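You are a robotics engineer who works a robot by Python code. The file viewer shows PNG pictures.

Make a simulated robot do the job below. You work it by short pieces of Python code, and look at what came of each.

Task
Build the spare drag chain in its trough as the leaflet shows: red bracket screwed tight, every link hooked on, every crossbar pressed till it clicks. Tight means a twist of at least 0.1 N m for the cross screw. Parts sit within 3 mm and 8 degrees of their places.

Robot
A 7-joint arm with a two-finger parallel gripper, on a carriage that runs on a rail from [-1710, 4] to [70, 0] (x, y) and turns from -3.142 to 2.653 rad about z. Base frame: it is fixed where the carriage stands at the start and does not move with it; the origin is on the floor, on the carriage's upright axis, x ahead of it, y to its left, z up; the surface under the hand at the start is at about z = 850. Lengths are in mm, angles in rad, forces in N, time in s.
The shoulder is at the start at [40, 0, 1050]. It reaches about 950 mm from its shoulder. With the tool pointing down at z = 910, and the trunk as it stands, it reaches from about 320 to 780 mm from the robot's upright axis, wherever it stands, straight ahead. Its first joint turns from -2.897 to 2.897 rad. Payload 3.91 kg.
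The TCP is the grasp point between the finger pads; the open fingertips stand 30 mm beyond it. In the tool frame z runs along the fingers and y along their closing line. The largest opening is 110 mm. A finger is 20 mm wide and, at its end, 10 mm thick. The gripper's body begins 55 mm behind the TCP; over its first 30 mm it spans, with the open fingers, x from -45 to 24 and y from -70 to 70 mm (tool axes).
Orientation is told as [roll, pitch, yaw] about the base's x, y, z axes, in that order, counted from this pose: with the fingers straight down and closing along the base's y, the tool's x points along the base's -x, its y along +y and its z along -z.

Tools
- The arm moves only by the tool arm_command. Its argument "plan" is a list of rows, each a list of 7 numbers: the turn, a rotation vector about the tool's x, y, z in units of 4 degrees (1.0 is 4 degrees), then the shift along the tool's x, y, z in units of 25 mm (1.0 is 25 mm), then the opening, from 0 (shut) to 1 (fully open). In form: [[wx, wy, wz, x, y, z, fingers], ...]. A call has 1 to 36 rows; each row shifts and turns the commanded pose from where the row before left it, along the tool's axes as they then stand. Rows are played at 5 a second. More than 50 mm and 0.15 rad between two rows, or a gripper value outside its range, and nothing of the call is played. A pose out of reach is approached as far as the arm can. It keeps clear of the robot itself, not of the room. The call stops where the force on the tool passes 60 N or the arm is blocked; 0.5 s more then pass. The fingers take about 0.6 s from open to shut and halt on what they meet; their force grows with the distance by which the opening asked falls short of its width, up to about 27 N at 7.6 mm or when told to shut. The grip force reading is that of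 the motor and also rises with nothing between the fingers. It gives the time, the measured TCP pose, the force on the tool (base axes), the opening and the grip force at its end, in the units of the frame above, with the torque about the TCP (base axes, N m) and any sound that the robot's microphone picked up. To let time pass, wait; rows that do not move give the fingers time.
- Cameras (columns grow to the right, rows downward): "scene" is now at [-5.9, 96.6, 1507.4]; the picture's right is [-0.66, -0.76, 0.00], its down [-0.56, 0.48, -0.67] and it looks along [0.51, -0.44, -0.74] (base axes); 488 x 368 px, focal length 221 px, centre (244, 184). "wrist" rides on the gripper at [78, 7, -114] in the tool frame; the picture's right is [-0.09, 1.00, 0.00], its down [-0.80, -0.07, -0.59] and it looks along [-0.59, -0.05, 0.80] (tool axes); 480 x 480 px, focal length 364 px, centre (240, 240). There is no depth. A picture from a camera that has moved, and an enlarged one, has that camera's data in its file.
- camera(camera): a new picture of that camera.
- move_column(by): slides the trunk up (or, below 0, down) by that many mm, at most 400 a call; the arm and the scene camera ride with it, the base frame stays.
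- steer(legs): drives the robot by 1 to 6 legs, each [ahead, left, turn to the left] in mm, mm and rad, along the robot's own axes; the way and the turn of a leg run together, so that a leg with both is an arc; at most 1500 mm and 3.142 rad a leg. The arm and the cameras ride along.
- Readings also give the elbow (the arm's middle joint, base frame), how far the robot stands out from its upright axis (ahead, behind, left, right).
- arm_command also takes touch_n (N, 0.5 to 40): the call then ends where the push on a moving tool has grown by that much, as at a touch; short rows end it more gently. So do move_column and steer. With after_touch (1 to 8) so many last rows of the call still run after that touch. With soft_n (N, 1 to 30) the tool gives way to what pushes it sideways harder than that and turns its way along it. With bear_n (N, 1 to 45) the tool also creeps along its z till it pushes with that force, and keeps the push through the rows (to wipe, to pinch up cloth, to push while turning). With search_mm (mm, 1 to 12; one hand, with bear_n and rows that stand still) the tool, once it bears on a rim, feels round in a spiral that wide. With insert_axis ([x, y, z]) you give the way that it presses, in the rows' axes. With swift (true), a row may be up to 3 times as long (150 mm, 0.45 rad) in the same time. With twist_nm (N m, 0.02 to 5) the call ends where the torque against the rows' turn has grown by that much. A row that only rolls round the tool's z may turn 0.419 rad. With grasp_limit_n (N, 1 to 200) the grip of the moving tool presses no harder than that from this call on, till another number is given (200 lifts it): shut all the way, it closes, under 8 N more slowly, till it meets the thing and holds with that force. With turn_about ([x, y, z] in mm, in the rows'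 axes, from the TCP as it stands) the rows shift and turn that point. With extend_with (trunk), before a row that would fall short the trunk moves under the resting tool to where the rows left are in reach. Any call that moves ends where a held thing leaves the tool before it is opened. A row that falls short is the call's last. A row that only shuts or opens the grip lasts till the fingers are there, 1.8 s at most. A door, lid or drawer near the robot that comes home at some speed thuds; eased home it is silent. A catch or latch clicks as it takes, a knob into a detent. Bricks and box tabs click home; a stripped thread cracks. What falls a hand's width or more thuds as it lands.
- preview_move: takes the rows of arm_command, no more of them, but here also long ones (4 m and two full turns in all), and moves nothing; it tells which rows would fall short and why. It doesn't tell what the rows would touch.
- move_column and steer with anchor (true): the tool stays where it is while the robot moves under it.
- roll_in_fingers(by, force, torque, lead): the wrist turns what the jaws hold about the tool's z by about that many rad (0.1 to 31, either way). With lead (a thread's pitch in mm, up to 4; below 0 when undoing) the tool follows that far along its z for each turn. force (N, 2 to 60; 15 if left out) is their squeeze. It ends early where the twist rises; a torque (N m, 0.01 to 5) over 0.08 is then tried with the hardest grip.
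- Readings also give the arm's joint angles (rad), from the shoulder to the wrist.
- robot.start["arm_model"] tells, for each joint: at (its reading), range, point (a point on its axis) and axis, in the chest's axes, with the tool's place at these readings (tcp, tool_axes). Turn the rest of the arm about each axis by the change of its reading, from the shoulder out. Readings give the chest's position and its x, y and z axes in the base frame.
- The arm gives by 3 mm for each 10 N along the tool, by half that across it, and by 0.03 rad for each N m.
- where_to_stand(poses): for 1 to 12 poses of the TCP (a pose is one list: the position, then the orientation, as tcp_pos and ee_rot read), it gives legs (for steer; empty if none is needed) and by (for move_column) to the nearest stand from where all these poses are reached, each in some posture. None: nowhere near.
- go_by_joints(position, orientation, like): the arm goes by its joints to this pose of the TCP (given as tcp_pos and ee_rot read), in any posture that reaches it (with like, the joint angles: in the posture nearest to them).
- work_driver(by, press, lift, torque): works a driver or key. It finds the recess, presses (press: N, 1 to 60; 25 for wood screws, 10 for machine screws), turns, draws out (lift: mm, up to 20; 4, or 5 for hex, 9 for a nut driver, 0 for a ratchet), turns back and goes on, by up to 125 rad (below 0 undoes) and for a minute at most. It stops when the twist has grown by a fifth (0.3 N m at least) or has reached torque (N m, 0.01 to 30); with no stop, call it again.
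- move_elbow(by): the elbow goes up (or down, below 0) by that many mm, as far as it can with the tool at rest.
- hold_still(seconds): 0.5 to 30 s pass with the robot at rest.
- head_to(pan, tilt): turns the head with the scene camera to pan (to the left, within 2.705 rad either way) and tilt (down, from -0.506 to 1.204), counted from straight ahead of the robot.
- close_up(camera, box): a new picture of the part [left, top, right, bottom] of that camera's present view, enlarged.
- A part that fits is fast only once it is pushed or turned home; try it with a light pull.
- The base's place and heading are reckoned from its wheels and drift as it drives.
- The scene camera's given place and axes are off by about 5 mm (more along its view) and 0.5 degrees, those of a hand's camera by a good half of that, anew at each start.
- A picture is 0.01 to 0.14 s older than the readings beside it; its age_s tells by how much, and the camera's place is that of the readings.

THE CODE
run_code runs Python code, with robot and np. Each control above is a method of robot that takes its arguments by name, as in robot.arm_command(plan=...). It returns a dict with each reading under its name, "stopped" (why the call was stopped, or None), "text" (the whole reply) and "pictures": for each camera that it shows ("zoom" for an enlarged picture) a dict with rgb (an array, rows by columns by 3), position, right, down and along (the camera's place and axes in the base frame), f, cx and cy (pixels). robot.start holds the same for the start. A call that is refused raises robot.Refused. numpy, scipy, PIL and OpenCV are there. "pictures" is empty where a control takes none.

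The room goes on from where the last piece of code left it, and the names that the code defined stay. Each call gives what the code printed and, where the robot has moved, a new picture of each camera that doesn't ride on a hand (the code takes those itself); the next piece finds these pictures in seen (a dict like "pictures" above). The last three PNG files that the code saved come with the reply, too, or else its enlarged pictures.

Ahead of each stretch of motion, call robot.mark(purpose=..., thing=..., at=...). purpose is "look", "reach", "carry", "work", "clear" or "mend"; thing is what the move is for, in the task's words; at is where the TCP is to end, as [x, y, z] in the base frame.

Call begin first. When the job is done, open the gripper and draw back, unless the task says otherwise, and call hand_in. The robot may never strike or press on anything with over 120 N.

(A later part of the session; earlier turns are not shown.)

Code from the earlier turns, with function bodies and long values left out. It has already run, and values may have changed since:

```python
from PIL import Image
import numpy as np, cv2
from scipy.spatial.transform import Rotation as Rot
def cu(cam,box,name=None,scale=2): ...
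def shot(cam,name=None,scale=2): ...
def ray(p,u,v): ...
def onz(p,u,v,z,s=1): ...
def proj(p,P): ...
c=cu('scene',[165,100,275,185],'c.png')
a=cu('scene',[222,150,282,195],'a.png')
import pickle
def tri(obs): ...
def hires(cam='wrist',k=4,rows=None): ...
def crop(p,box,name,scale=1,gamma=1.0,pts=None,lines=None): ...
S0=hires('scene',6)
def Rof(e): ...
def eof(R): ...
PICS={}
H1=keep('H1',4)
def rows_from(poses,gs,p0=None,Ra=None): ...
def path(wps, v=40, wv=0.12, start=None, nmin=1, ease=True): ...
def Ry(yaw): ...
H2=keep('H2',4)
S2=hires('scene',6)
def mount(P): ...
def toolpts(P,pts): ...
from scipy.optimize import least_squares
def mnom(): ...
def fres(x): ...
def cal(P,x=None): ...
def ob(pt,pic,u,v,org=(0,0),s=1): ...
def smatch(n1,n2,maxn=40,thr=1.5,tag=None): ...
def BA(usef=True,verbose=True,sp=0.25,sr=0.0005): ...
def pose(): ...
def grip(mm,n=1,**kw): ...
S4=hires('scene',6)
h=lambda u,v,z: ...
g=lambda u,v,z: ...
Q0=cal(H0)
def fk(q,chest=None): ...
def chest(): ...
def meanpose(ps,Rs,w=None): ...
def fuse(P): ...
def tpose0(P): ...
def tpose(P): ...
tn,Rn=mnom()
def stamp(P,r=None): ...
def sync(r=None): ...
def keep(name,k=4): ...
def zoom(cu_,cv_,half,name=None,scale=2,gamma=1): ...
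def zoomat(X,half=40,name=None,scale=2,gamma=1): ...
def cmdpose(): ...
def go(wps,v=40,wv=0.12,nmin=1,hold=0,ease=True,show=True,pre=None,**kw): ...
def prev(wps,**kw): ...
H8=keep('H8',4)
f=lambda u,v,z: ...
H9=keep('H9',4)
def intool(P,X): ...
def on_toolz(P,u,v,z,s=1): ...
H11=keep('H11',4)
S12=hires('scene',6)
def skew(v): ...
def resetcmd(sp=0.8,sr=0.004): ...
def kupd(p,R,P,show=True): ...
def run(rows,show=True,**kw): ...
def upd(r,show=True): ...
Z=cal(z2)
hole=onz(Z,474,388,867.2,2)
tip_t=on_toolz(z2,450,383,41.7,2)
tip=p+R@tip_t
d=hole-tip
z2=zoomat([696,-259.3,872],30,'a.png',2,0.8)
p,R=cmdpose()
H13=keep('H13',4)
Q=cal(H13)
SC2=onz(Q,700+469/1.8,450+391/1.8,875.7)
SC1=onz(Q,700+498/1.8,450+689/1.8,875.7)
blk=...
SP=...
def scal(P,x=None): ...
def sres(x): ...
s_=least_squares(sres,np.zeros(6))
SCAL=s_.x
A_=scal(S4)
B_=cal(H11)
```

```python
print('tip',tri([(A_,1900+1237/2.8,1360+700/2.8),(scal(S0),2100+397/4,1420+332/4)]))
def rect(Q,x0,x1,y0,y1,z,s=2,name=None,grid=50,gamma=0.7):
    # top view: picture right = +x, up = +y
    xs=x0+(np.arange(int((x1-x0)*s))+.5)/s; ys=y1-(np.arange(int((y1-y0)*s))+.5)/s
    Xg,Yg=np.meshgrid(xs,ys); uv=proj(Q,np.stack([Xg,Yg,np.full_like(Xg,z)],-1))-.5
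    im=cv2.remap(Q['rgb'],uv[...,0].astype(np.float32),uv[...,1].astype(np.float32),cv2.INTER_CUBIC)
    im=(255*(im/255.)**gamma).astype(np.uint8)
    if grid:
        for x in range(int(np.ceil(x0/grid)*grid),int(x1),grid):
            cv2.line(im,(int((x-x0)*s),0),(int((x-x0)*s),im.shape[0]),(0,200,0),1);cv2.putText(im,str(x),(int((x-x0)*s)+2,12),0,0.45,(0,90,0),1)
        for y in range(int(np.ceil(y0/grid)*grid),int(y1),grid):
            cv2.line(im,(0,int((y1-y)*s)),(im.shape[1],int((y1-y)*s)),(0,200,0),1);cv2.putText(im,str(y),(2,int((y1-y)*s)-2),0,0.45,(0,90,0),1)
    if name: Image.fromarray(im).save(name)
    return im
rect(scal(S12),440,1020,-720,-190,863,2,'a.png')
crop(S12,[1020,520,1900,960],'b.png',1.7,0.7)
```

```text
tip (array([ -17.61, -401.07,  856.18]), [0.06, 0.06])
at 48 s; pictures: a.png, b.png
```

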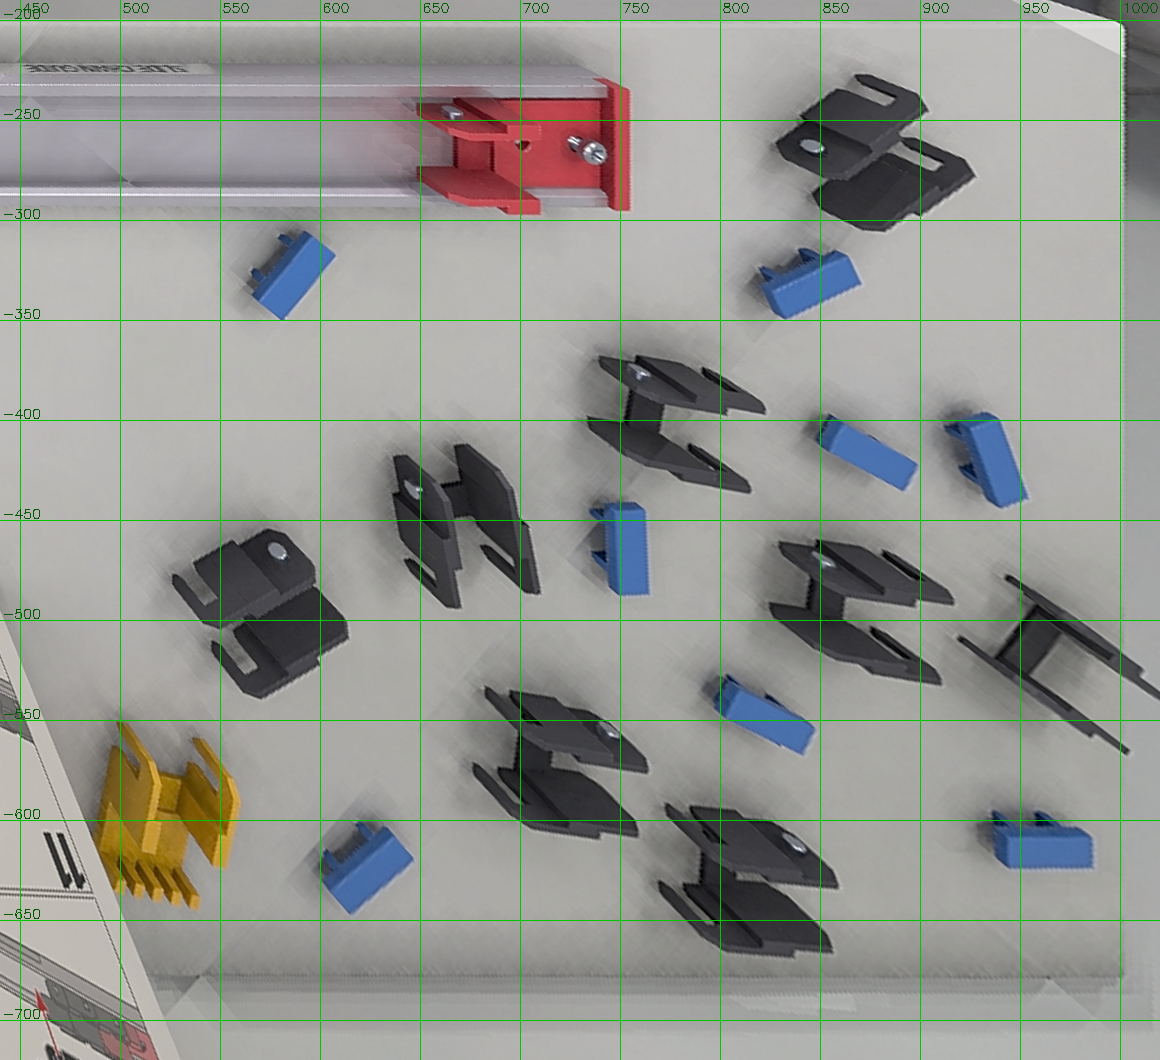

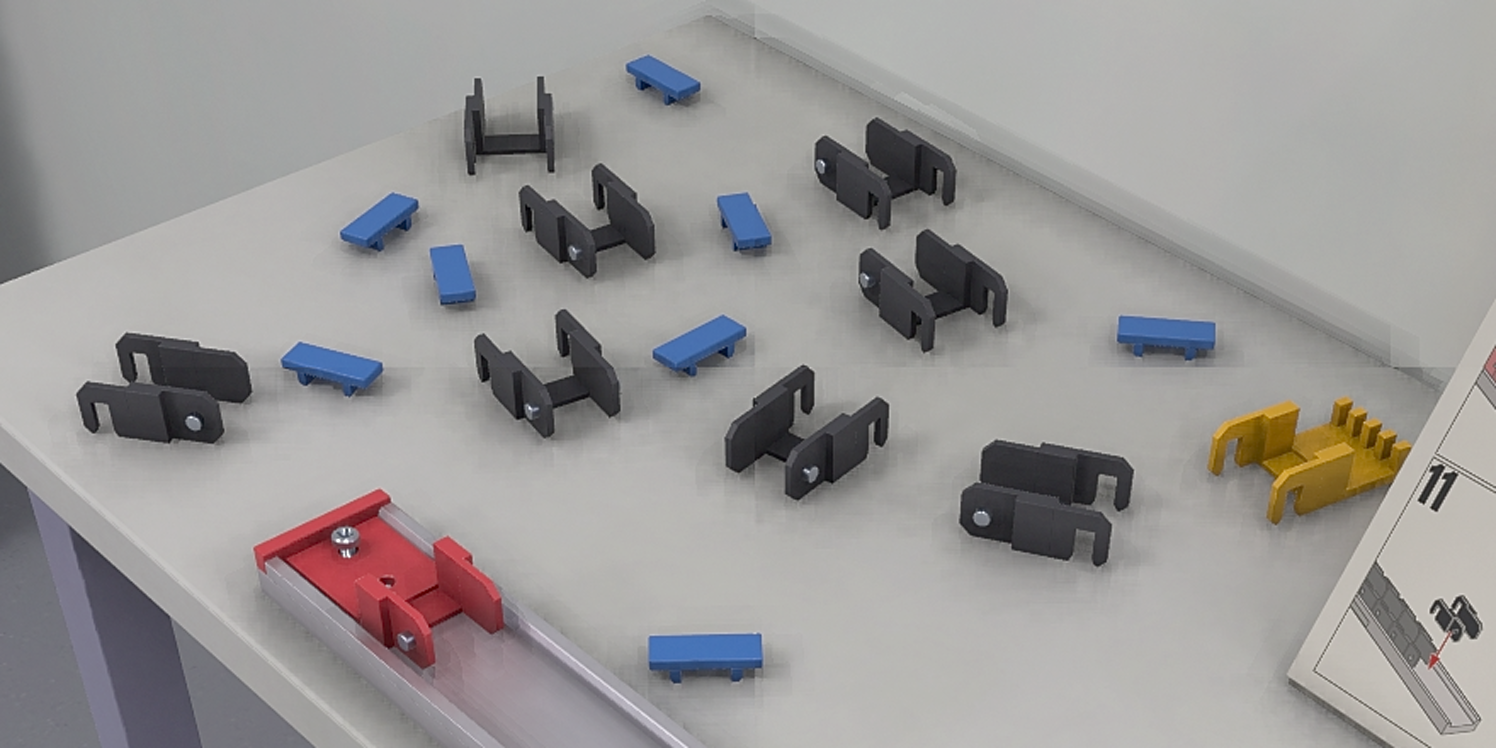

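```python
zd=868.3
P1=[onz(B_,u/1.8,250+v/1.8,zd) for u,v in [(0,92),(377,335),(1090,800),(1222,872)]]
P2=[onz(A_,1900+u/2.8,1360+v/2.8,zd) for u,v in [(1237,700),(1146,657),(652,421),(189,197),(100,160)]]
print(np.array(P1),np.array(P2))
dyaw=np.arctan2(P1[2][1]-P1[0][1],P1[2][0]-P1[0][0]);print(dyaw)
dd=np.array([-np.cos(dyaw),-np.sin(dyaw),0]); rear=P1[3].copy()
th=np.radians(55); Rd=Rof([0,th,dyaw]); piv=rear+47*dd; Td=piv-18.5*Rd[:,2]; print(piv,Td)
Wd=[([480,-290,990],Rof([0,th*0.45,dyaw*0.5]),50),(Td+[30,10,55],Rd,58)]
prev(Wd+[(Td,Rd)],v=45)
print(robot.where_to_stand(poses=[[*Td,0,th,dyaw]])['text'])
```

```text
[[  40.85 -373.76  868.3 ]
 [  77.51 -361.95  868.3 ]
 [ 159.52 -336.18  868.3 ]
 [ 175.39 -329.5   868.3 ]] [[ -16.06 -391.92  868.3 ]
 [  -2.2  -387.46  868.3 ]
 [  77.39 -362.41  868.3 ]
 [ 159.31 -337.24  868.3 ]
 [ 175.15 -331.04  868.3 ]]
0.30669309555054136
[ 130.59 -343.69  868.3 ] [ 145.03 -339.11  878.91]
16 every row is in reach
legs: []
by: 0.0
at 48 s; pictures: scene
```

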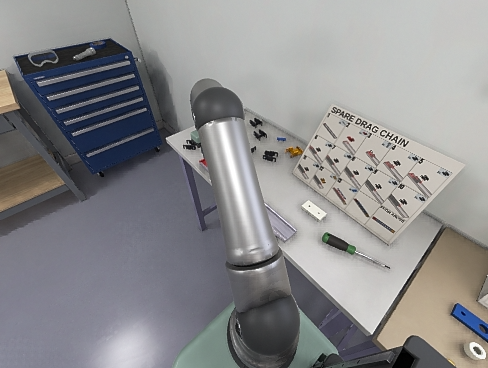

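```python
dyaw=0.310;dd=np.array([-np.cos(dyaw),-np.sin(dyaw),0]); rear=np.array([175.3,-330.2,zd])
Rd=Rof([0,th,dyaw]); piv=rear+47*dd; Td=piv-18.5*Rd[:,2]
robot.mark(purpose='reach',thing='screwdriver',at=list(map(float,Td)))
r=go([([480,-290,990],Rof([0,th*0.45,dyaw*0.5]),50),(Td+[22,7,45],Rd,56)],v=45)
H14=keep('H14',4)
Q=cal(H14)
ax=[proj(Q,rear+s*dd) for s in (0,47,103,201)]
crop(H14,[400,0,1520,1300],'a.png',0.8,0.8,pts=ax)
```

```text
t 51.5 p [ 167.6  -333.89  923.73] e [-0.004, 0.958, 0.31] F [-1.0, -0.5, -0.1] T [-0.01, 0.02, 0.0] w 56.2 gf 0.2 
  q [0.529, 0.51, -0.442, 2.358, -0.923, 0.922, -0.464] STOP: None []
  meas-cmd [ 0.63 -0.97 -0.18] [-1.86 -2.11  3.66]
at 52 s; pictures: scene, a.png
```

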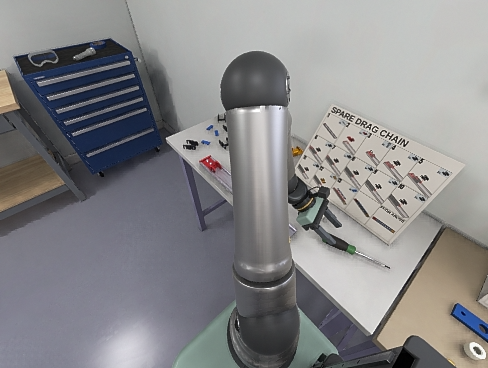

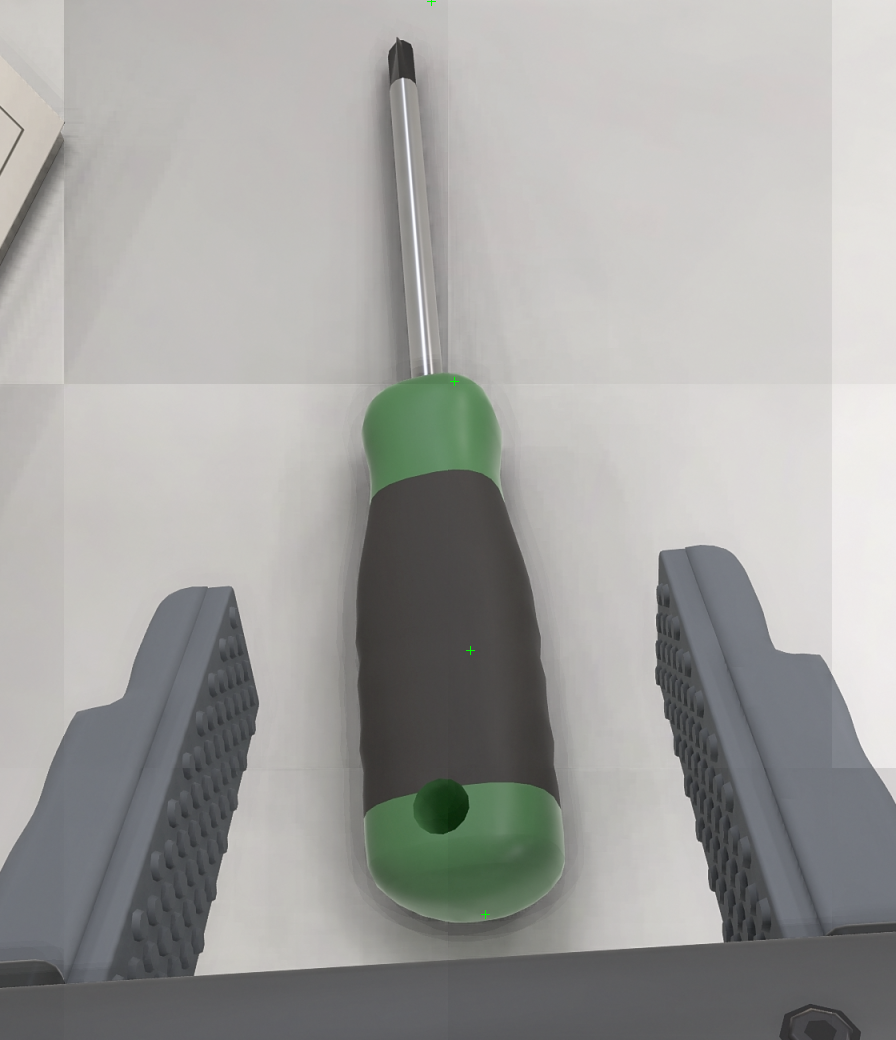

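```python
h=lambda u,v:(Q,400+u/.8,v/.8)
print('tip',tri([h(399,38),(A_,1900+1237/2.8,1360+700/2.8)]))
print('junc',tri([h(403,82),(A_,1900+1146/2.8,1360+657/2.8)]))
print('hole',tri([h(441,806),(A_,1900+202/2.8,1360+140/2.8),(B_,1067/1.8,250+886/1.8)]))
def plane(Qp,uv1,uv2):
    o,d1=ray(Qp,*uv1);_,d2=ray(Qp,*uv2);n=np.cross(d1,d2);n/=np.linalg.norm(n);return n,n@o
def line2(pl1,pl2,x):
    A=np.array([pl1[0],pl2[0],[1,0,0]]);return np.linalg.solve(A,[pl1[1],pl2[1],x])
p14=plane(Q,h(403,82)[1:],h(426,376)[1:]); pS=plane(A_,(1900+1146/2.8,1360+657/2.8),(1900+652/2.8,1360+421/2.8)); p11=plane(B_,(0,250+92/1.8),(377/1.8,250+335/1.8))
for x in (-17,40,77,130,160,175): print(x,line2(p14,pS,x),line2(p14,p11,x))
for z in (862,865,868):
    L=onz(*h(365,817),z);Rr=onz(*h(561,808),z);print(z,(L+Rr)/2,np.linalg.norm(L-Rr),np.linalg.norm(onz(*h(356,640),z)-onz(*h(541,630),z)))
print('leaflet corner',onz(*h(64,123),855.6),onz(A_,1900+1212/2.8,1360+316/2.8,855.6))
```

```text
tip (array([ -17.55, -400.66,  857.05]), [0.15, 0.15])
junc (array([  -3.38, -395.39,  858.41]), [0.39, 0.39])
hole (array([ 162.77, -339.85,  881.37]), [0.21, 0.44, 0.64])
-17 [ -17.   -400.46  856.73] [ -17.   -400.57  854.35]
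40 [  40.   -380.57  859.43] [  40.   -380.69  856.95]
77 [  77.   -367.66  861.19] [  77.   -367.78  858.64]
130 [ 130.   -349.16  863.7 ] [ 130.   -349.29  861.05]
160 [ 160.   -338.7   865.12] [ 160.   -338.82  862.42]
175 [ 175.   -333.46  865.84] [ 175.   -333.59  863.11]
862 [ 157.84 -339.17  862.  ] 34.02436509596708 33.85645683801121
865 [ 158.63 -338.76  865.  ] 33.49728237722858 33.33197524175807
868 [ 159.42 -338.35  868.  ] 32.970199658490124 32.80749364550502
leaflet corner [  18.77 -471.06  855.6 ] [  19.41 -470.76  855.6 ]
at 52 s; pictures: none, as the robot has not moved
```

```python
import matplotlib; matplotlib.use('Agg'); import matplotlib.pyplot as plt
tip0=np.array([-17.55,-400.66,857.05]); a160=np.array([160,-338.7,865.0]); ud=(tip0-a160)/np.linalg.norm(tip0-a160)
ey=np.cross([0,0,1],ud);ey/=np.linalg.norm(ey);ez=np.cross(ud,ey)
def ringpts(Qp,box):
    x0,y0,x1,y1=box; im=cv2.GaussianBlur(Qp['rgb'][y0:y1,x0:x1],(0,0),0.8).astype(float)
    green=(im[...,1]>im[...,0]*1.2)&(im[...,1]>im[...,2]*1.15)&(im[...,1]>70); dark=(im.max(-1)<95)&(abs(im[...,1]-im[...,0])<9)
    e=(cv2.dilate(green.astype(np.uint8),np.ones((5,5)))>0)&(cv2.dilate(dark.astype(np.uint8),np.ones((5,5)))>0)
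    v,u=np.nonzero(e);return np.c_[u+x0+.5,v+y0+.5]
fig,axs=plt.subplots(1,2,figsize=(12,6))
for axx,s0_,boxes in [(axs[0],1.2,[(Q,(840,950,1120,1040)),(B_,(550,610,665,775)),(A_,(1950,1395,1990,1465)),(Q0,(1790,440,2020,560))]),(axs[1],62,[(Q,(850,570,1040,640)),(B_,(290,455,375,580)),(A_,(2068,1458,2100,1515)),(Q0,(1680,50,1870,160))])]:
    for (Qp,box),col in zip(boxes,'rgbk'):
        uv=ringpts(Qp,box); c0=a160+s0_*ud; pts_=[]
        for u,v in uv:
            o,d=ray(Qp,u,v);X_=o+d*((c0-o)@ud)/(d@ud);pts_.append([(X_-c0)@ey,(X_-c0)@ez])
        pts_=np.array(pts_)
        if len(pts_): axx.plot(*pts_.T,col+'.',ms=1)
    axx.set_aspect('equal');axx.grid();axx.set_xlim(-25,25);axx.set_ylim(-25,25)
plt.savefig('a.png',dpi=80)
crop(H14,[780,420,1160,1200],'b.png',1.4,0.6)
```

```text
Traceback (most recent call last):
  File "code53", line 2, in <module>
    import matplotlib; matplotlib.use('Agg'); import matplotlib.pyplot as plt
    ^^^^^^^^^^^^^^^^^
ModuleNotFoundError: No module named 'matplotlib'
at 52 s; pictures: none, as the robot has not moved
```

```python
tip0=np.array([-17.55,-400.66,857.05]); a160=np.array([160,-338.7,865.0]); ud=(tip0-a160)/np.linalg.norm(tip0-a160)
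ey=np.cross([0,0,1],ud);ey/=np.linalg.norm(ey);ez=np.cross(ud,ey)
def ringpts(Qp,box):
    x0,y0,x1,y1=box; im=cv2.GaussianBlur(Qp['rgb'][y0:y1,x0:x1],(0,0),0.8).astype(float)
    green=(im[...,1]>im[...,0]*1.2)&(im[...,1]>im[...,2]*1.15)&(im[...,1]>70); dark=(im.max(-1)<95)&(abs(im[...,1]-im[...,0])<9)
    e=(cv2.dilate(green.astype(np.uint8),np.ones((5,5)))>0)&(cv2.dilate(dark.astype(np.uint8),np.ones((5,5)))>0)
    v,u=np.nonzero(e);return np.c_[u+x0+.5,v+y0+.5]
ims=[]
for s0_,boxes in [(1.2,[(Q,(840,950,1120,1040)),(B_,(550,610,665,775)),(A_,(1950,1395,1990,1465)),(Q0,(1790,440,2020,560))]),(62,[(Q,(850,570,1040,640)),(B_,(290,455,375,580)),(A_,(2068,1458,2100,1515)),(Q0,(1680,50,1870,160))])]:
    im=np.full((600,600,3),255,np.uint8)
    for k in range(0,601,60): cv2.line(im,(k,0),(k,600),(200,200,200),1+(k==300));cv2.line(im,(0,k),(600,k),(200,200,200),1+(k==300))
    for (Qp,box),col in zip(boxes,[(255,0,0),(0,160,0),(0,0,255),(0,0,0)]):
        uv=ringpts(Qp,box); c0=a160+s0_*ud
        for u,v in uv:
            o,d=ray(Qp,u,v);X_=o+d*((c0-o)@ud)/(d@ud);cv2.circle(im,(int(300+12*(X_-c0)@ey),int(300-12*(X_-c0)@ez)),1,col,-1)
    ims.append(im)
Image.fromarray(np.hstack(ims)).save('a.png');print(ey)
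crop(H14,[780,420,1160,1200],'b.png',1.4,0.6)
```

```text
[ 0.33 -0.94  0.  ]
at 52 s; pictures: a.png, b.png
```

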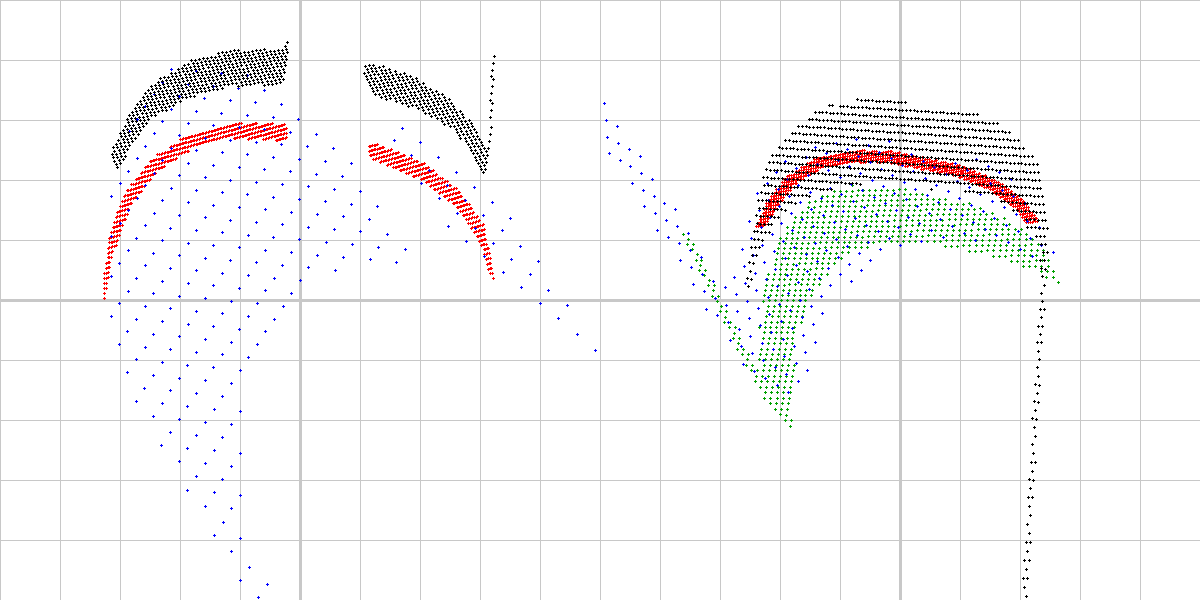

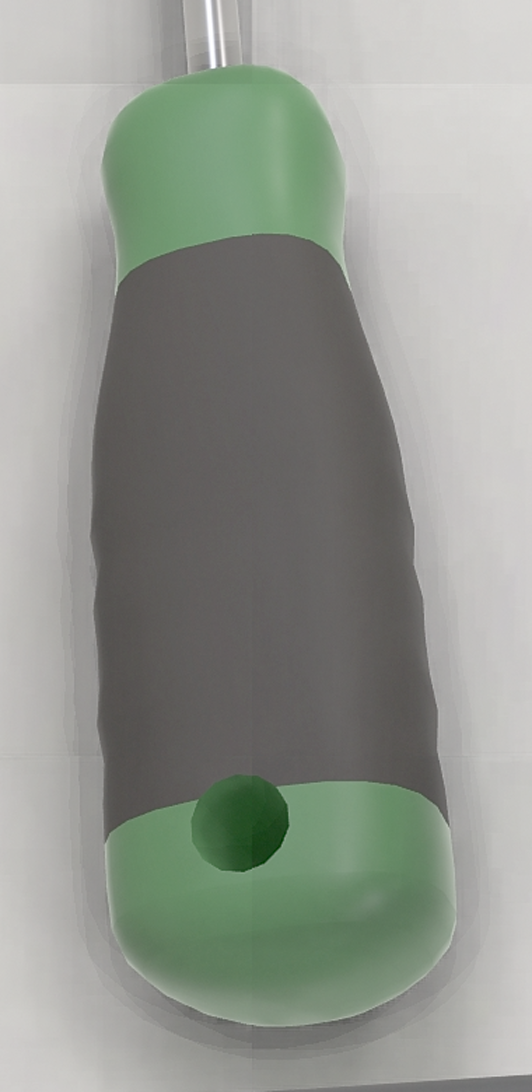

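```python
dyaw=0.335;dd=np.array([-np.cos(dyaw),-np.sin(dyaw),0]);Rd=Rof([0,th,dyaw]);Td=np.array([146.9,-343.0,878.3])
robot.mark(purpose='reach',thing='screwdriver',at=list(map(float,Td)))
r=go([(Td+[4,1.4,14],Rd,50),(Td,Rd,48)],v=8,ease=False,touch_n=4)
H15=keep('H15',4)
crop(H15,[400,0,1520,1300],'a.png',0.8,0.8)
sz=cu('scene',[295,185,375,265],'b.png',2)
```

```text
t 54.0 p [ 147.45 -344.    877.87] e [-0.004, 0.959, 0.335] F [0.1, 0.0, 0.5] T [-0.04, 0.0, 0.0] w 48.1 gf 0.0 
  q [0.56, 0.654, -0.468, 2.368, -1.025, 0.773, -0.351] STOP: None []
  meas-cmd [ 0.55 -1.   -0.43] [-1.62 -1.64  3.16]
at 54 s; pictures: scene, a.png, b.png
```

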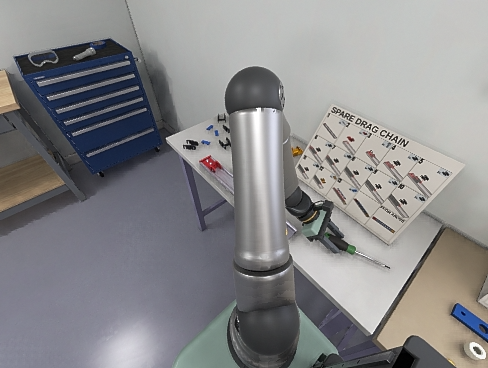

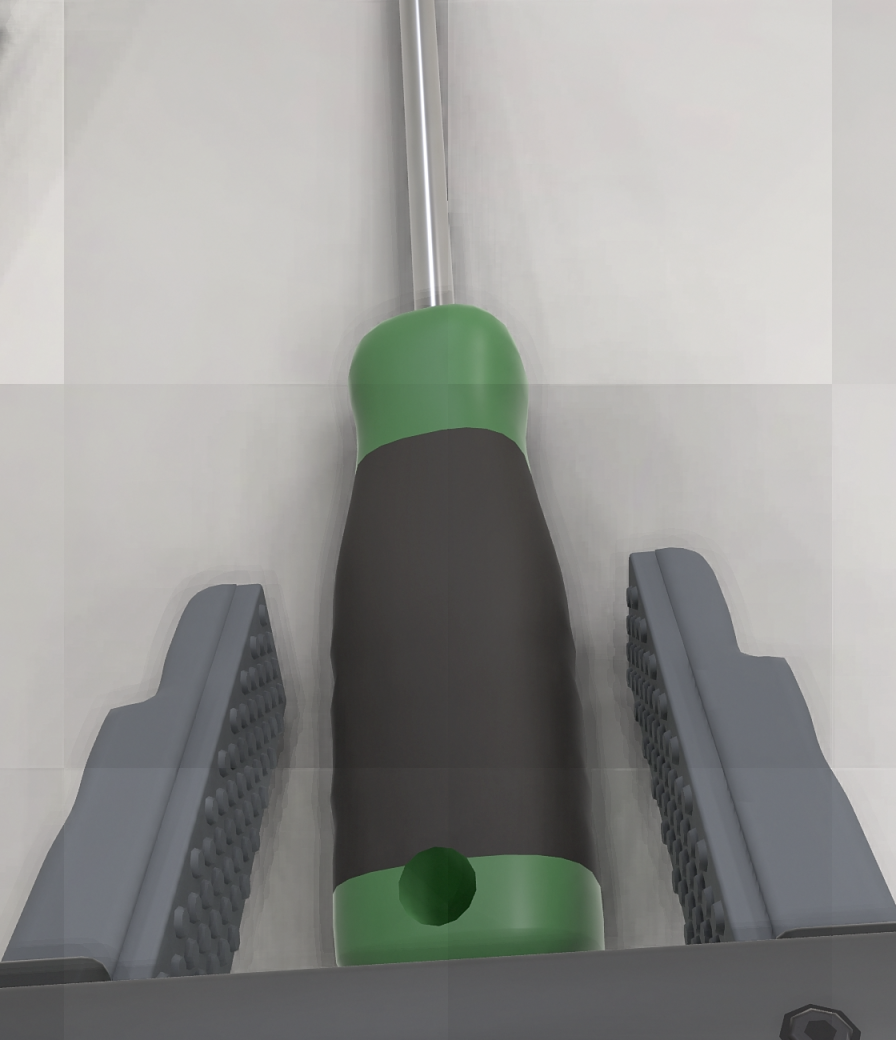

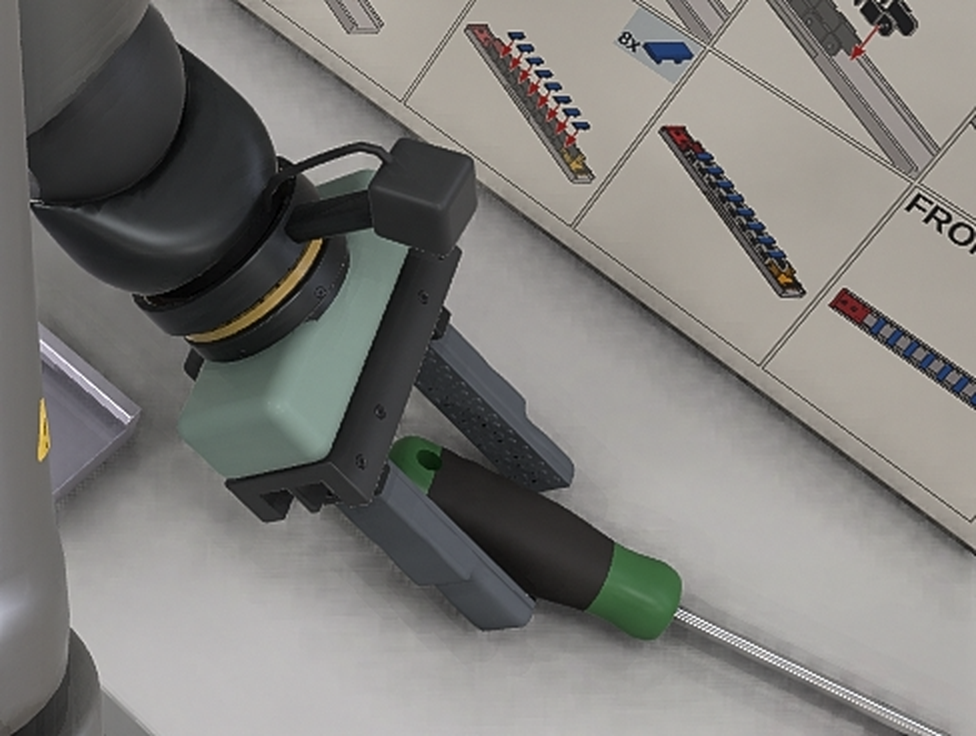

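```python
r=grip(0,3,grasp_limit_n=14)
H16=keep('H16',4)
crop(H16,[400,0,1520,1300],'a.png',0.7,0.8)
sz=cu('scene',[315,205,395,275],'b.png',2)
```

```text
t 55.6 p [ 147.22 -344.09  877.49] e [-0.003, 0.959, 0.336] F [-0.4, 0.0, 0.1] T [0.03, 0.0, -0.02] w 33.4 gf 13.3 
  q [0.562, 0.656, -0.468, 2.368, -1.026, 0.771, -0.351] STOP: None ['mean force: [0.23, -0.23, -0.03]']
  meas-cmd [ 0.16 -0.6  -0.6 ] [-0.88 -1.51  2.62]
at 56 s; pictures: scene, a.png, b.png
```

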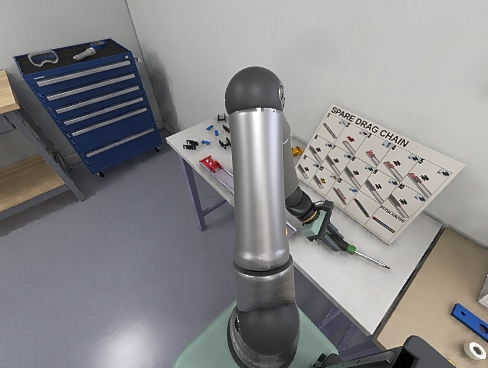

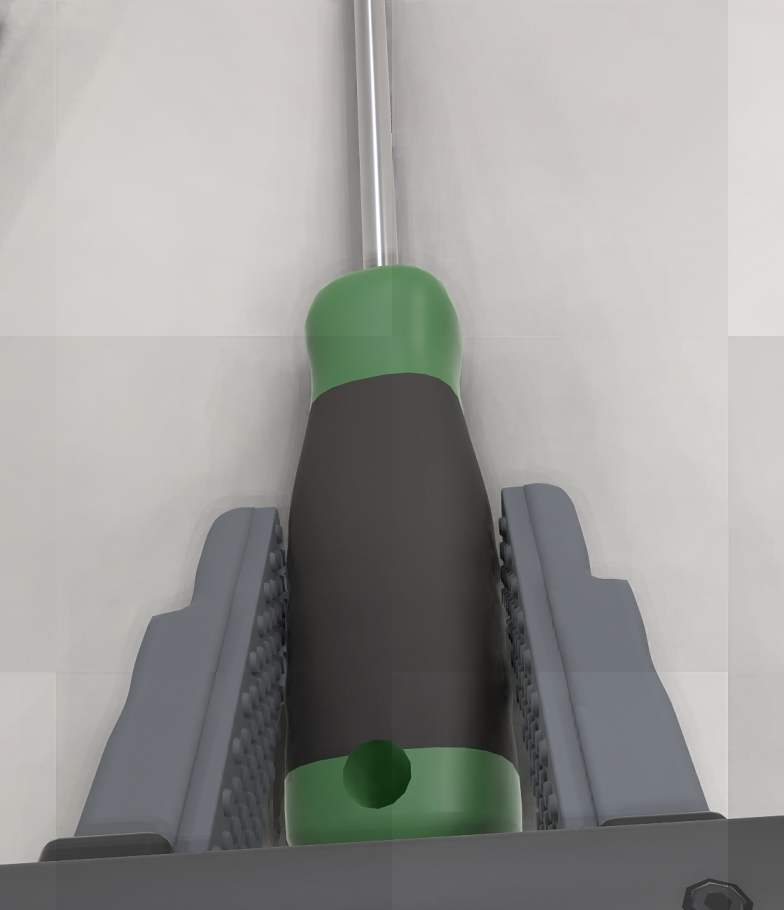

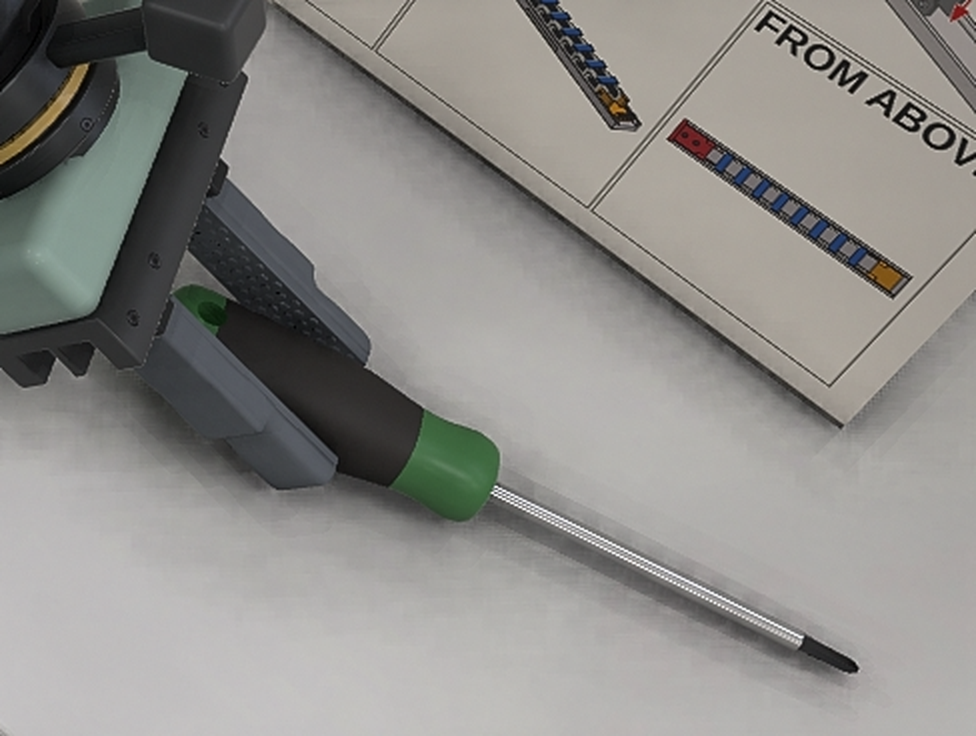

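```python
p,R=pose(); tip_t=R.T@(tip0-p); ud_t=R.T@ud; print(tip_t,ud_t,np.degrees(np.arctan2(ud_t[0],ud_t[2])))
Q2=cal(H2); print([onz(Q2,u/.6,v/.6,851.3) for u,v in [(1073,0),(1130,685)]])
Q8=cal(H8); print([onz(Q8,600+u/1.4,300+v/1.4,851.3) for u,v in [(994,0),(971,530)]])
Rv=Ry(np.pi/2)
We=[(p+[10,4,55],R),([300,-265,1040],Rof([0,0.45,0.8])),([430,-125,1050],Rv),([440,-108,992],Rv)]
rows=path(We,v=42,start=cmdpose());print(len(rows),robot.preview_move(plan=rows)['text'])
def trace(rows):
    p,R=cmdpose();out=[]
    for w in rows:
        p=p+R@np.array(w[3:6])*25; R=R@Rot.from_rotvec(np.radians(np.array(w[:3])*4)).as_matrix();out.append((p,R))
    return out
print(np.array([np.r_[p_,p_+R_@tip_t] for p_,R_ in trace(rows)]).round(0))
```

```text
[ 83.4    1.39 154.31] [0.54 0.   0.84] 32.66075216873044
[array([ 431.5 , -208.32,  851.3 ]), array([ 677.43, -209.54,  851.3 ])]
[array([ 641.7 , -209.48,  851.3 ]), array([ 697.19, -209.47,  851.3 ])]
18 every row is in reach
[[ 149. -343.  894.  -16. -400.  873.]
 [ 155. -341.  925.  -10. -398.  904.]
 [ 168. -336.  953.    8. -401.  921.]
 [ 189. -326.  978.   38. -401.  932.]
 [ 217. -313. 1001.   75. -397.  940.]
 [ 246. -298. 1020.  117. -389.  944.]
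 [ 274. -282. 1033.  159. -379.  944.]
 [ 299. -266. 1040.  197. -367.  938.]
 [ 319. -250. 1042.  231. -354.  932.]
 [ 340. -231. 1044.  265. -337.  926.]
 [ 360. -211. 1046.  298. -317.  921.]
 [ 379. -190. 1048.  331. -294.  915.]
 [ 396. -170. 1049.  362. -270.  909.]
 [ 411. -151. 1050.  390. -246.  904.]
 [ 424. -134. 1050.  415. -222.  899.]
 [ 433. -120. 1044.  432. -203.  889.]
 [ 438. -112. 1009.  437. -195.  855.]
 [ 440. -108.  992.  439. -191.  838.]]
at 56 s; pictures: scene
```

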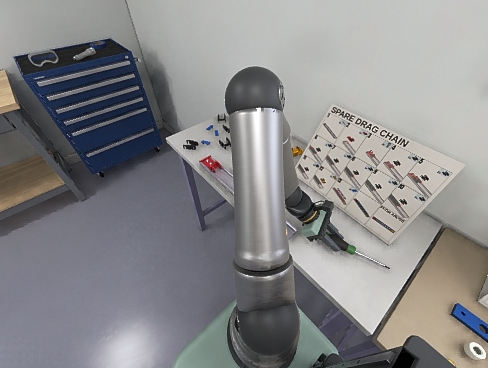

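```python
robot.mark(purpose='carry',thing='screwdriver',at=[440,-113,994])
We=[(p+[10,4,55],R),([300,-265,1040],Rof([0,0.45,0.8])),([430,-128,1050],Rv),([440,-113,994],Rv)]
r=go(We,v=42)
H17=keep('H17',4)
crop(H17,[400,0,1520,1300],'a.png',0.7,0.8)
print(proj(seen['scene'],[440,-196,840]))
```

```text
t 59.6 p [ 441.54 -111.95  993.46] e [-0.001, -0.001, 1.573] F [-0.9, -0.2, -0.5] T [0.08, 0.0, 0.01] w 32.7 gf 12.5 
  q [0.173, 0.066, -0.162, 2.288, 0.017, 0.787, -1.92] STOP: None []
  meas-cmd [ 1.54  1.05 -0.54] [ 1.1  -1.32  2.56]
[237.9  211.55]
at 60 s; pictures: scene, a.png
```

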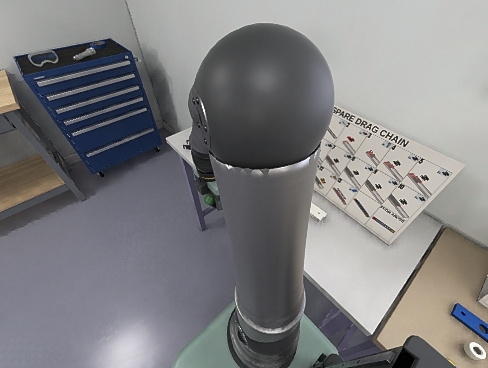

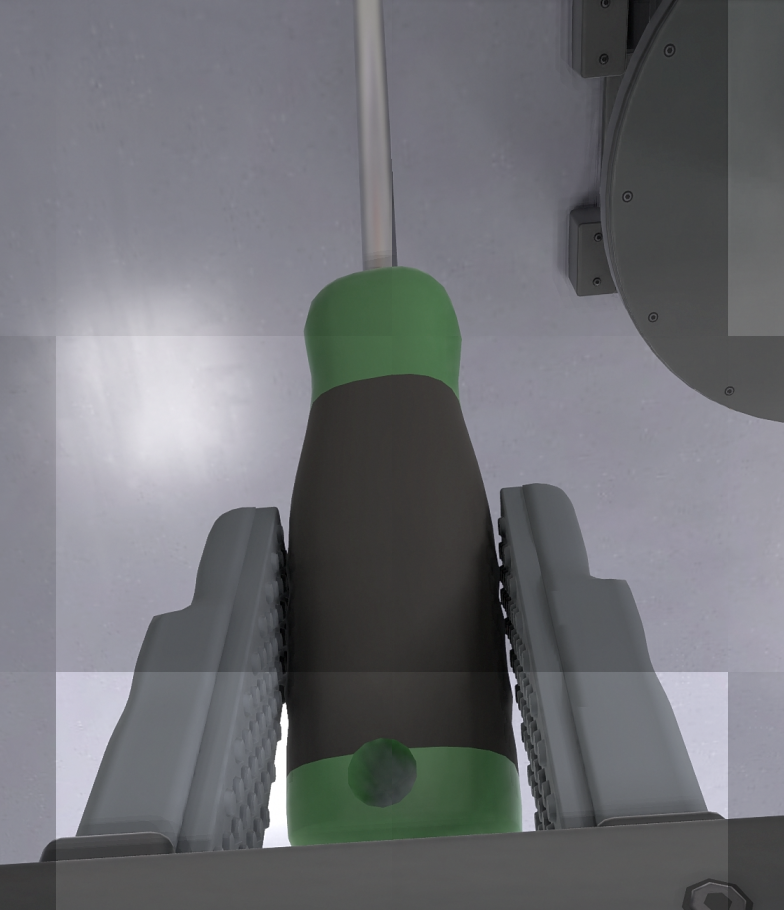

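```python
robot.mark(purpose='work',thing='screwdriver',at=[440,-193,1019])
Wp=[([440,-207+159.5*np.sin(g_)-3.5,840+159.5*np.cos(g_)+20.6],Rv) for g_ in np.radians([33,26,19,12,6.3])]
r=go(Wp,v=5,ease=False,touch_n=10,hold=2)
H18=keep('H18',4)
crop(H18,[400,0,1520,1300],'a.png',0.9,0.8)
```

```text
t 63.8 p [ 440.42 -192.32 1018.7 ] e [-0.002, -0.0, 1.572] F [0.4, 0.6, -1.0] T [0.24, 0.03, 0.0] w 31.7 gf 12.9 
  q [0.297, 0.103, -0.251, 2.159, 0.035, 0.881, -2.14] STOP: None ['mean force: [-0.01, 1.6, -0.59]']
  meas-cmd [ 0.42  0.68 -0.44] [ 0.16 -2.27  1.57]
at 64 s; pictures: scene, a.png
```

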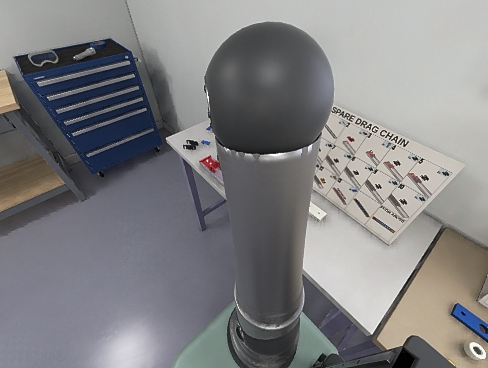

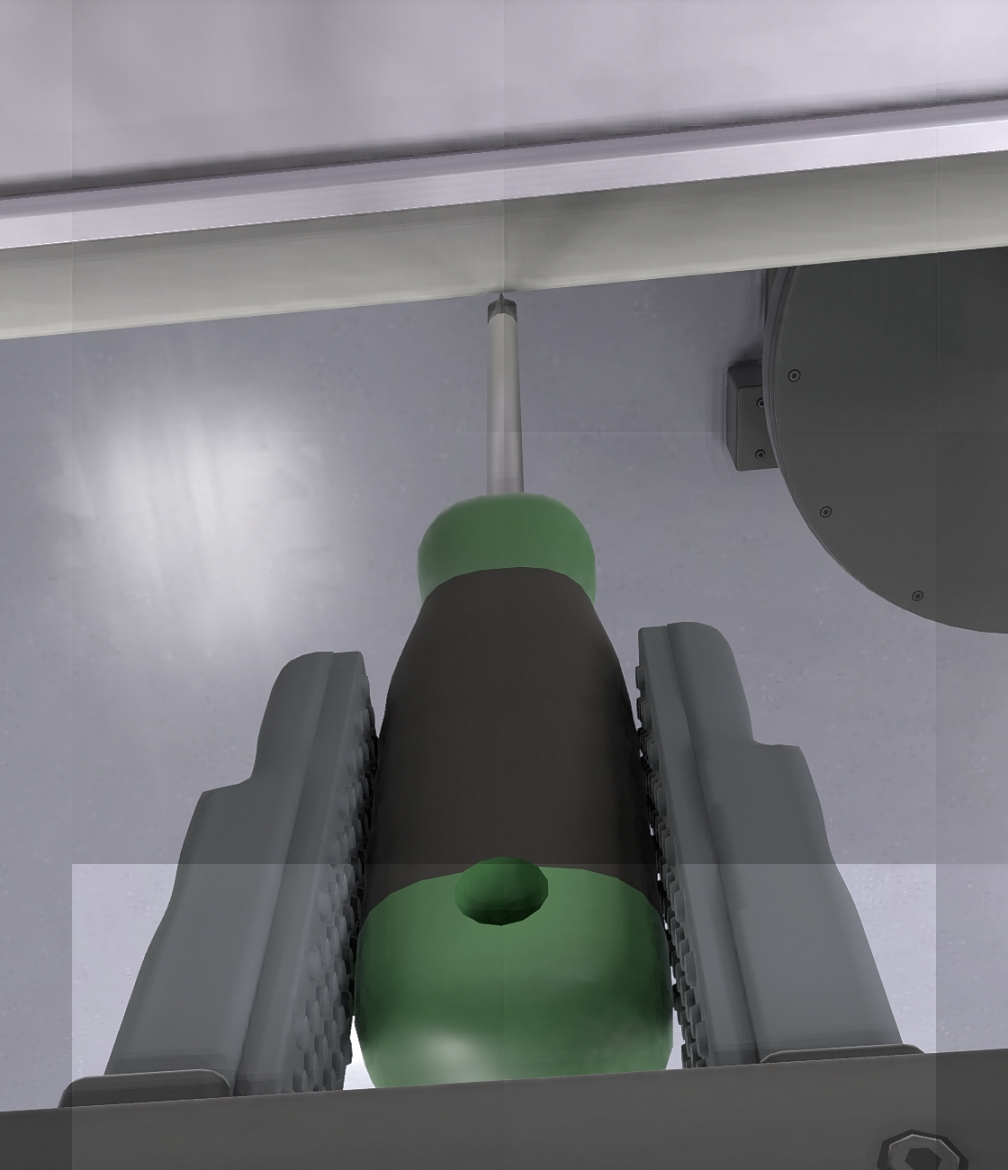

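```python
z1=zoom(239,90,30,'a.png',2,0.8)
Q=cal(H14)
hole_w=np.array([162.77,-339.85,881.37]);junc_w=np.array([-3.38,-395.39,858.41])
print('s hole',(hole_w-a160)@ud,'r',np.linalg.norm(np.cross(hole_w-a160,ud)),'junc',(junc_w-a160)@ud,'tip',(tip0-a160)@ud)
sz=cu('scene',[185,140,265,200],'b.png',1.5)
```

```text
s hole -2.9258583342659725 r 16.383273574222176 junc 173.05951432509283 tip 188.21861385102167
at 64 s; pictures: a.png, b.png
```

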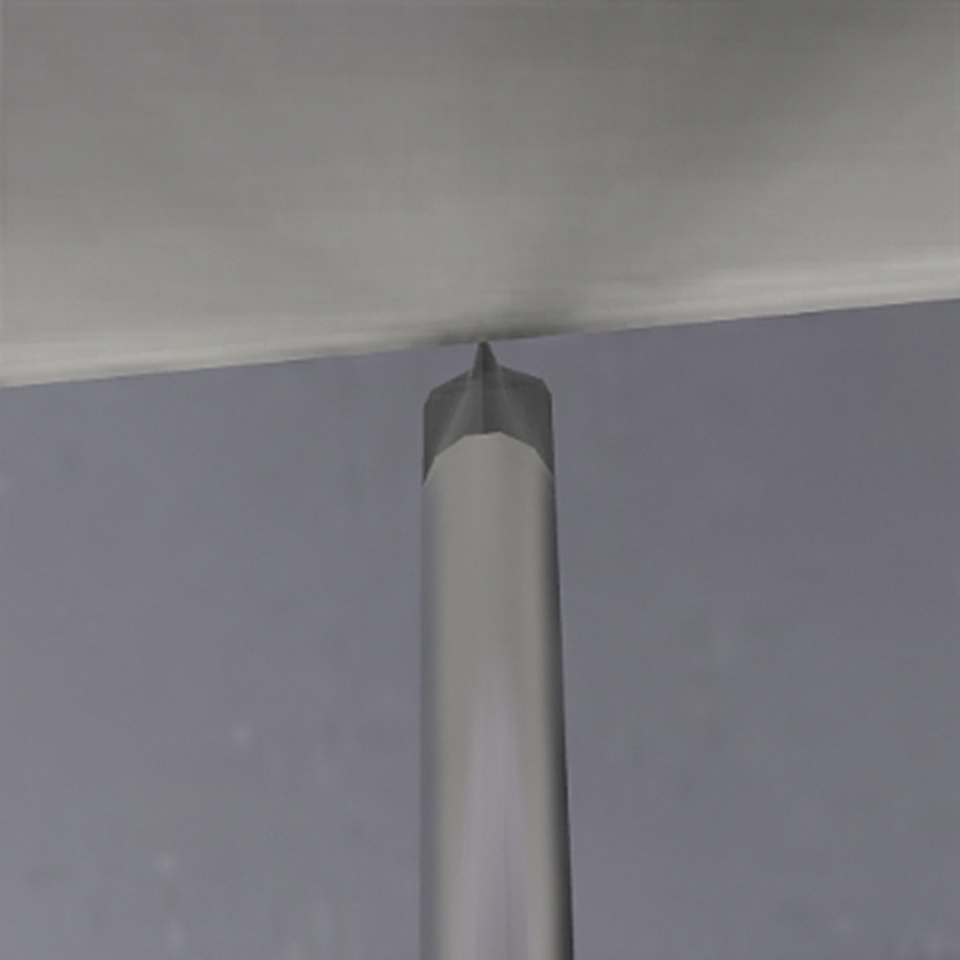

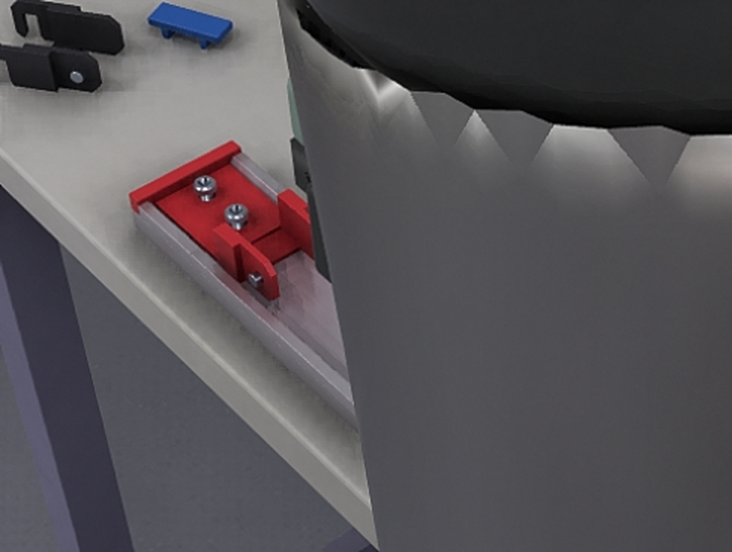

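```python
def tray(P,u,v):
    p,R=tpose(P);o,d=ray(cal(P),u,v);return R.T@(o-p),R.T@d
oj,dj=tray(z1,489/2,493/2); oh,dh=tray(H18,400+501.5/.9,891/.9)
for zj in (156,160,164,168,172):
    J=oj+dj*(zj-oj[2])/dj[2]
    f_=lambda t:[np.linalg.norm(oh+t[0]*dh-J)-np.hypot(176,16.4)]
    Hh=oh+least_squares(f_,[120]).x[0]*dh
    ang=np.arctan2(J[0]-Hh[0],J[2]-Hh[2])+np.arctan2(16.4,176)
    ax_=np.array([np.sin(ang),0,np.cos(ang)]); base=J-176*ax_
    al=Rn[:,2]
    ring=J-171.9*ax_
    print(zj,J,Hh,'ang',np.degrees(ang).round(2),'axis x at z=20',(J[0]-(J[2]-20)*np.tan(ang)).round(2),'shank dia',(130/5828*((J-oj)@al)).round(2),'ring w',((670-361)/.9/1457*((ring-oj)@al)).round(1),'hole dia',((548-455)/.9/1457*((Hh-oj)@al)).round(2))
Q=cal(H14);al=np.array(Q['along'])
print('ref shank',(416-390)/.8/1457*((junc_w-Q['position'])@al),'ring w',(561-365)/.8/1457*((a160-Q['position'])@al),'hole',(469-414)/.8/1457*((hole_w-Q['position'])@al))
Q=cal(H18);print('edge',onz(Q,400+0/.9,339/.9,851.3),onz(Q,400+1008/.9,248/.9,851.3))
```

```text
156 [ 13.8    0.53 156.  ] [ 10.56   0.39 -20.73] ang 6.37 axis x at z=20 -1.4 shank dia 5.74 ring w 30.9 hole dia 8.29
160 [ 12.79   0.44 160.  ] [  7.44   0.1  -16.68] ang 7.06 axis x at z=20 -4.54 shank dia 5.82 ring w 32.1 hole dia 8.65
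164 [ 11.78   0.34 164.  ] [  4.31  -0.2  -12.6 ] ang 7.75 axis x at z=20 -7.81 shank dia 5.91 ring w 33.3 hole dia 9.02
168 [ 10.77   0.24 168.  ] [ 1.15 -0.5  -8.5 ] ang 8.44 axis x at z=20 -11.19 shank dia 5.99 ring w 34.6 hole dia 9.39
172 [  9.76   0.14 172.  ] [-2.02 -0.8  -4.37] ang 9.15 axis x at z=20 -14.71 shank dia 6.08 ring w 35.8 hole dia 9.76
ref shank 5.791956095565775 ring w 33.34661876357856 hole 8.597323590910163
edge [ 543.67 -209.96  851.3 ] [ 339.81 -209.24  851.3 ]
at 64 s; pictures: none, as the robot has not moved
```

```python
p,R=cmdpose()
r=go([(p+[0,-14.6,0],R)],v=3,ease=False,touch_n=10,hold=2)
z1=zoom(240,106,30,'a.png',1.5,0.8)
p,R=cmdpose()
r=go([(p+[0,6,0],R)],v=6,ease=False)
r=grip(0,3,grasp_limit_n=200)
H19=keep('H19',4)
z2=zoom(240,106,30,'b.png',1.5,0.8)
crop(H19,[600,300,1320,1300],'c.png',0.9,0.8)
```

```text
t 65.4 p [ 440.34 -207.38 1018.84] e [-0.002, -0.001, 1.571] F [0.0, 1.7, -1.1] T [0.26, -0.01, -0.02] w 31.6 gf 13.2 
  q [0.321, 0.122, -0.264, 2.136, 0.042, 0.888, -2.18] STOP: None ['mean force: [0.6, 1.5, -1.15]']
  meas-cmd [ 0.29  0.11 -0.21] [ 0.79 -2.13  0.48]
t 66.2 p [ 440.09 -201.55 1019.65] e [-0.003, -0.002, 1.573] F [0.8, 0.3, -0.7] T [0.01, -0.03, 0.01] w 31.6 gf 12.8 
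  q [0.312, 0.113, -0.258, 2.145, 0.042, 0.887, -2.168] STOP: None []
  meas-cmd [ 0.01 -0.07  0.62] [ 2.49 -2.47  2.22]
t 66.8 p [ 440.08 -201.92 1019.15] e [-0.002, -0.003, 1.573] F [-0.1, -0.2, -0.8] T [-0.04, 0.03, -0.01] w 31.3 gf 27.0 
  q [0.314, 0.115, -0.258, 2.145, 0.042, 0.885, -2.169] STOP: None ['mean force: [-0.12, -0.2, -0.73]']
  meas-cmd [ 0.01 -0.42  0.03] [ 2.54 -2.25  1.81]
at 67 s; pictures: scene, a.png, b.png, c.png
```

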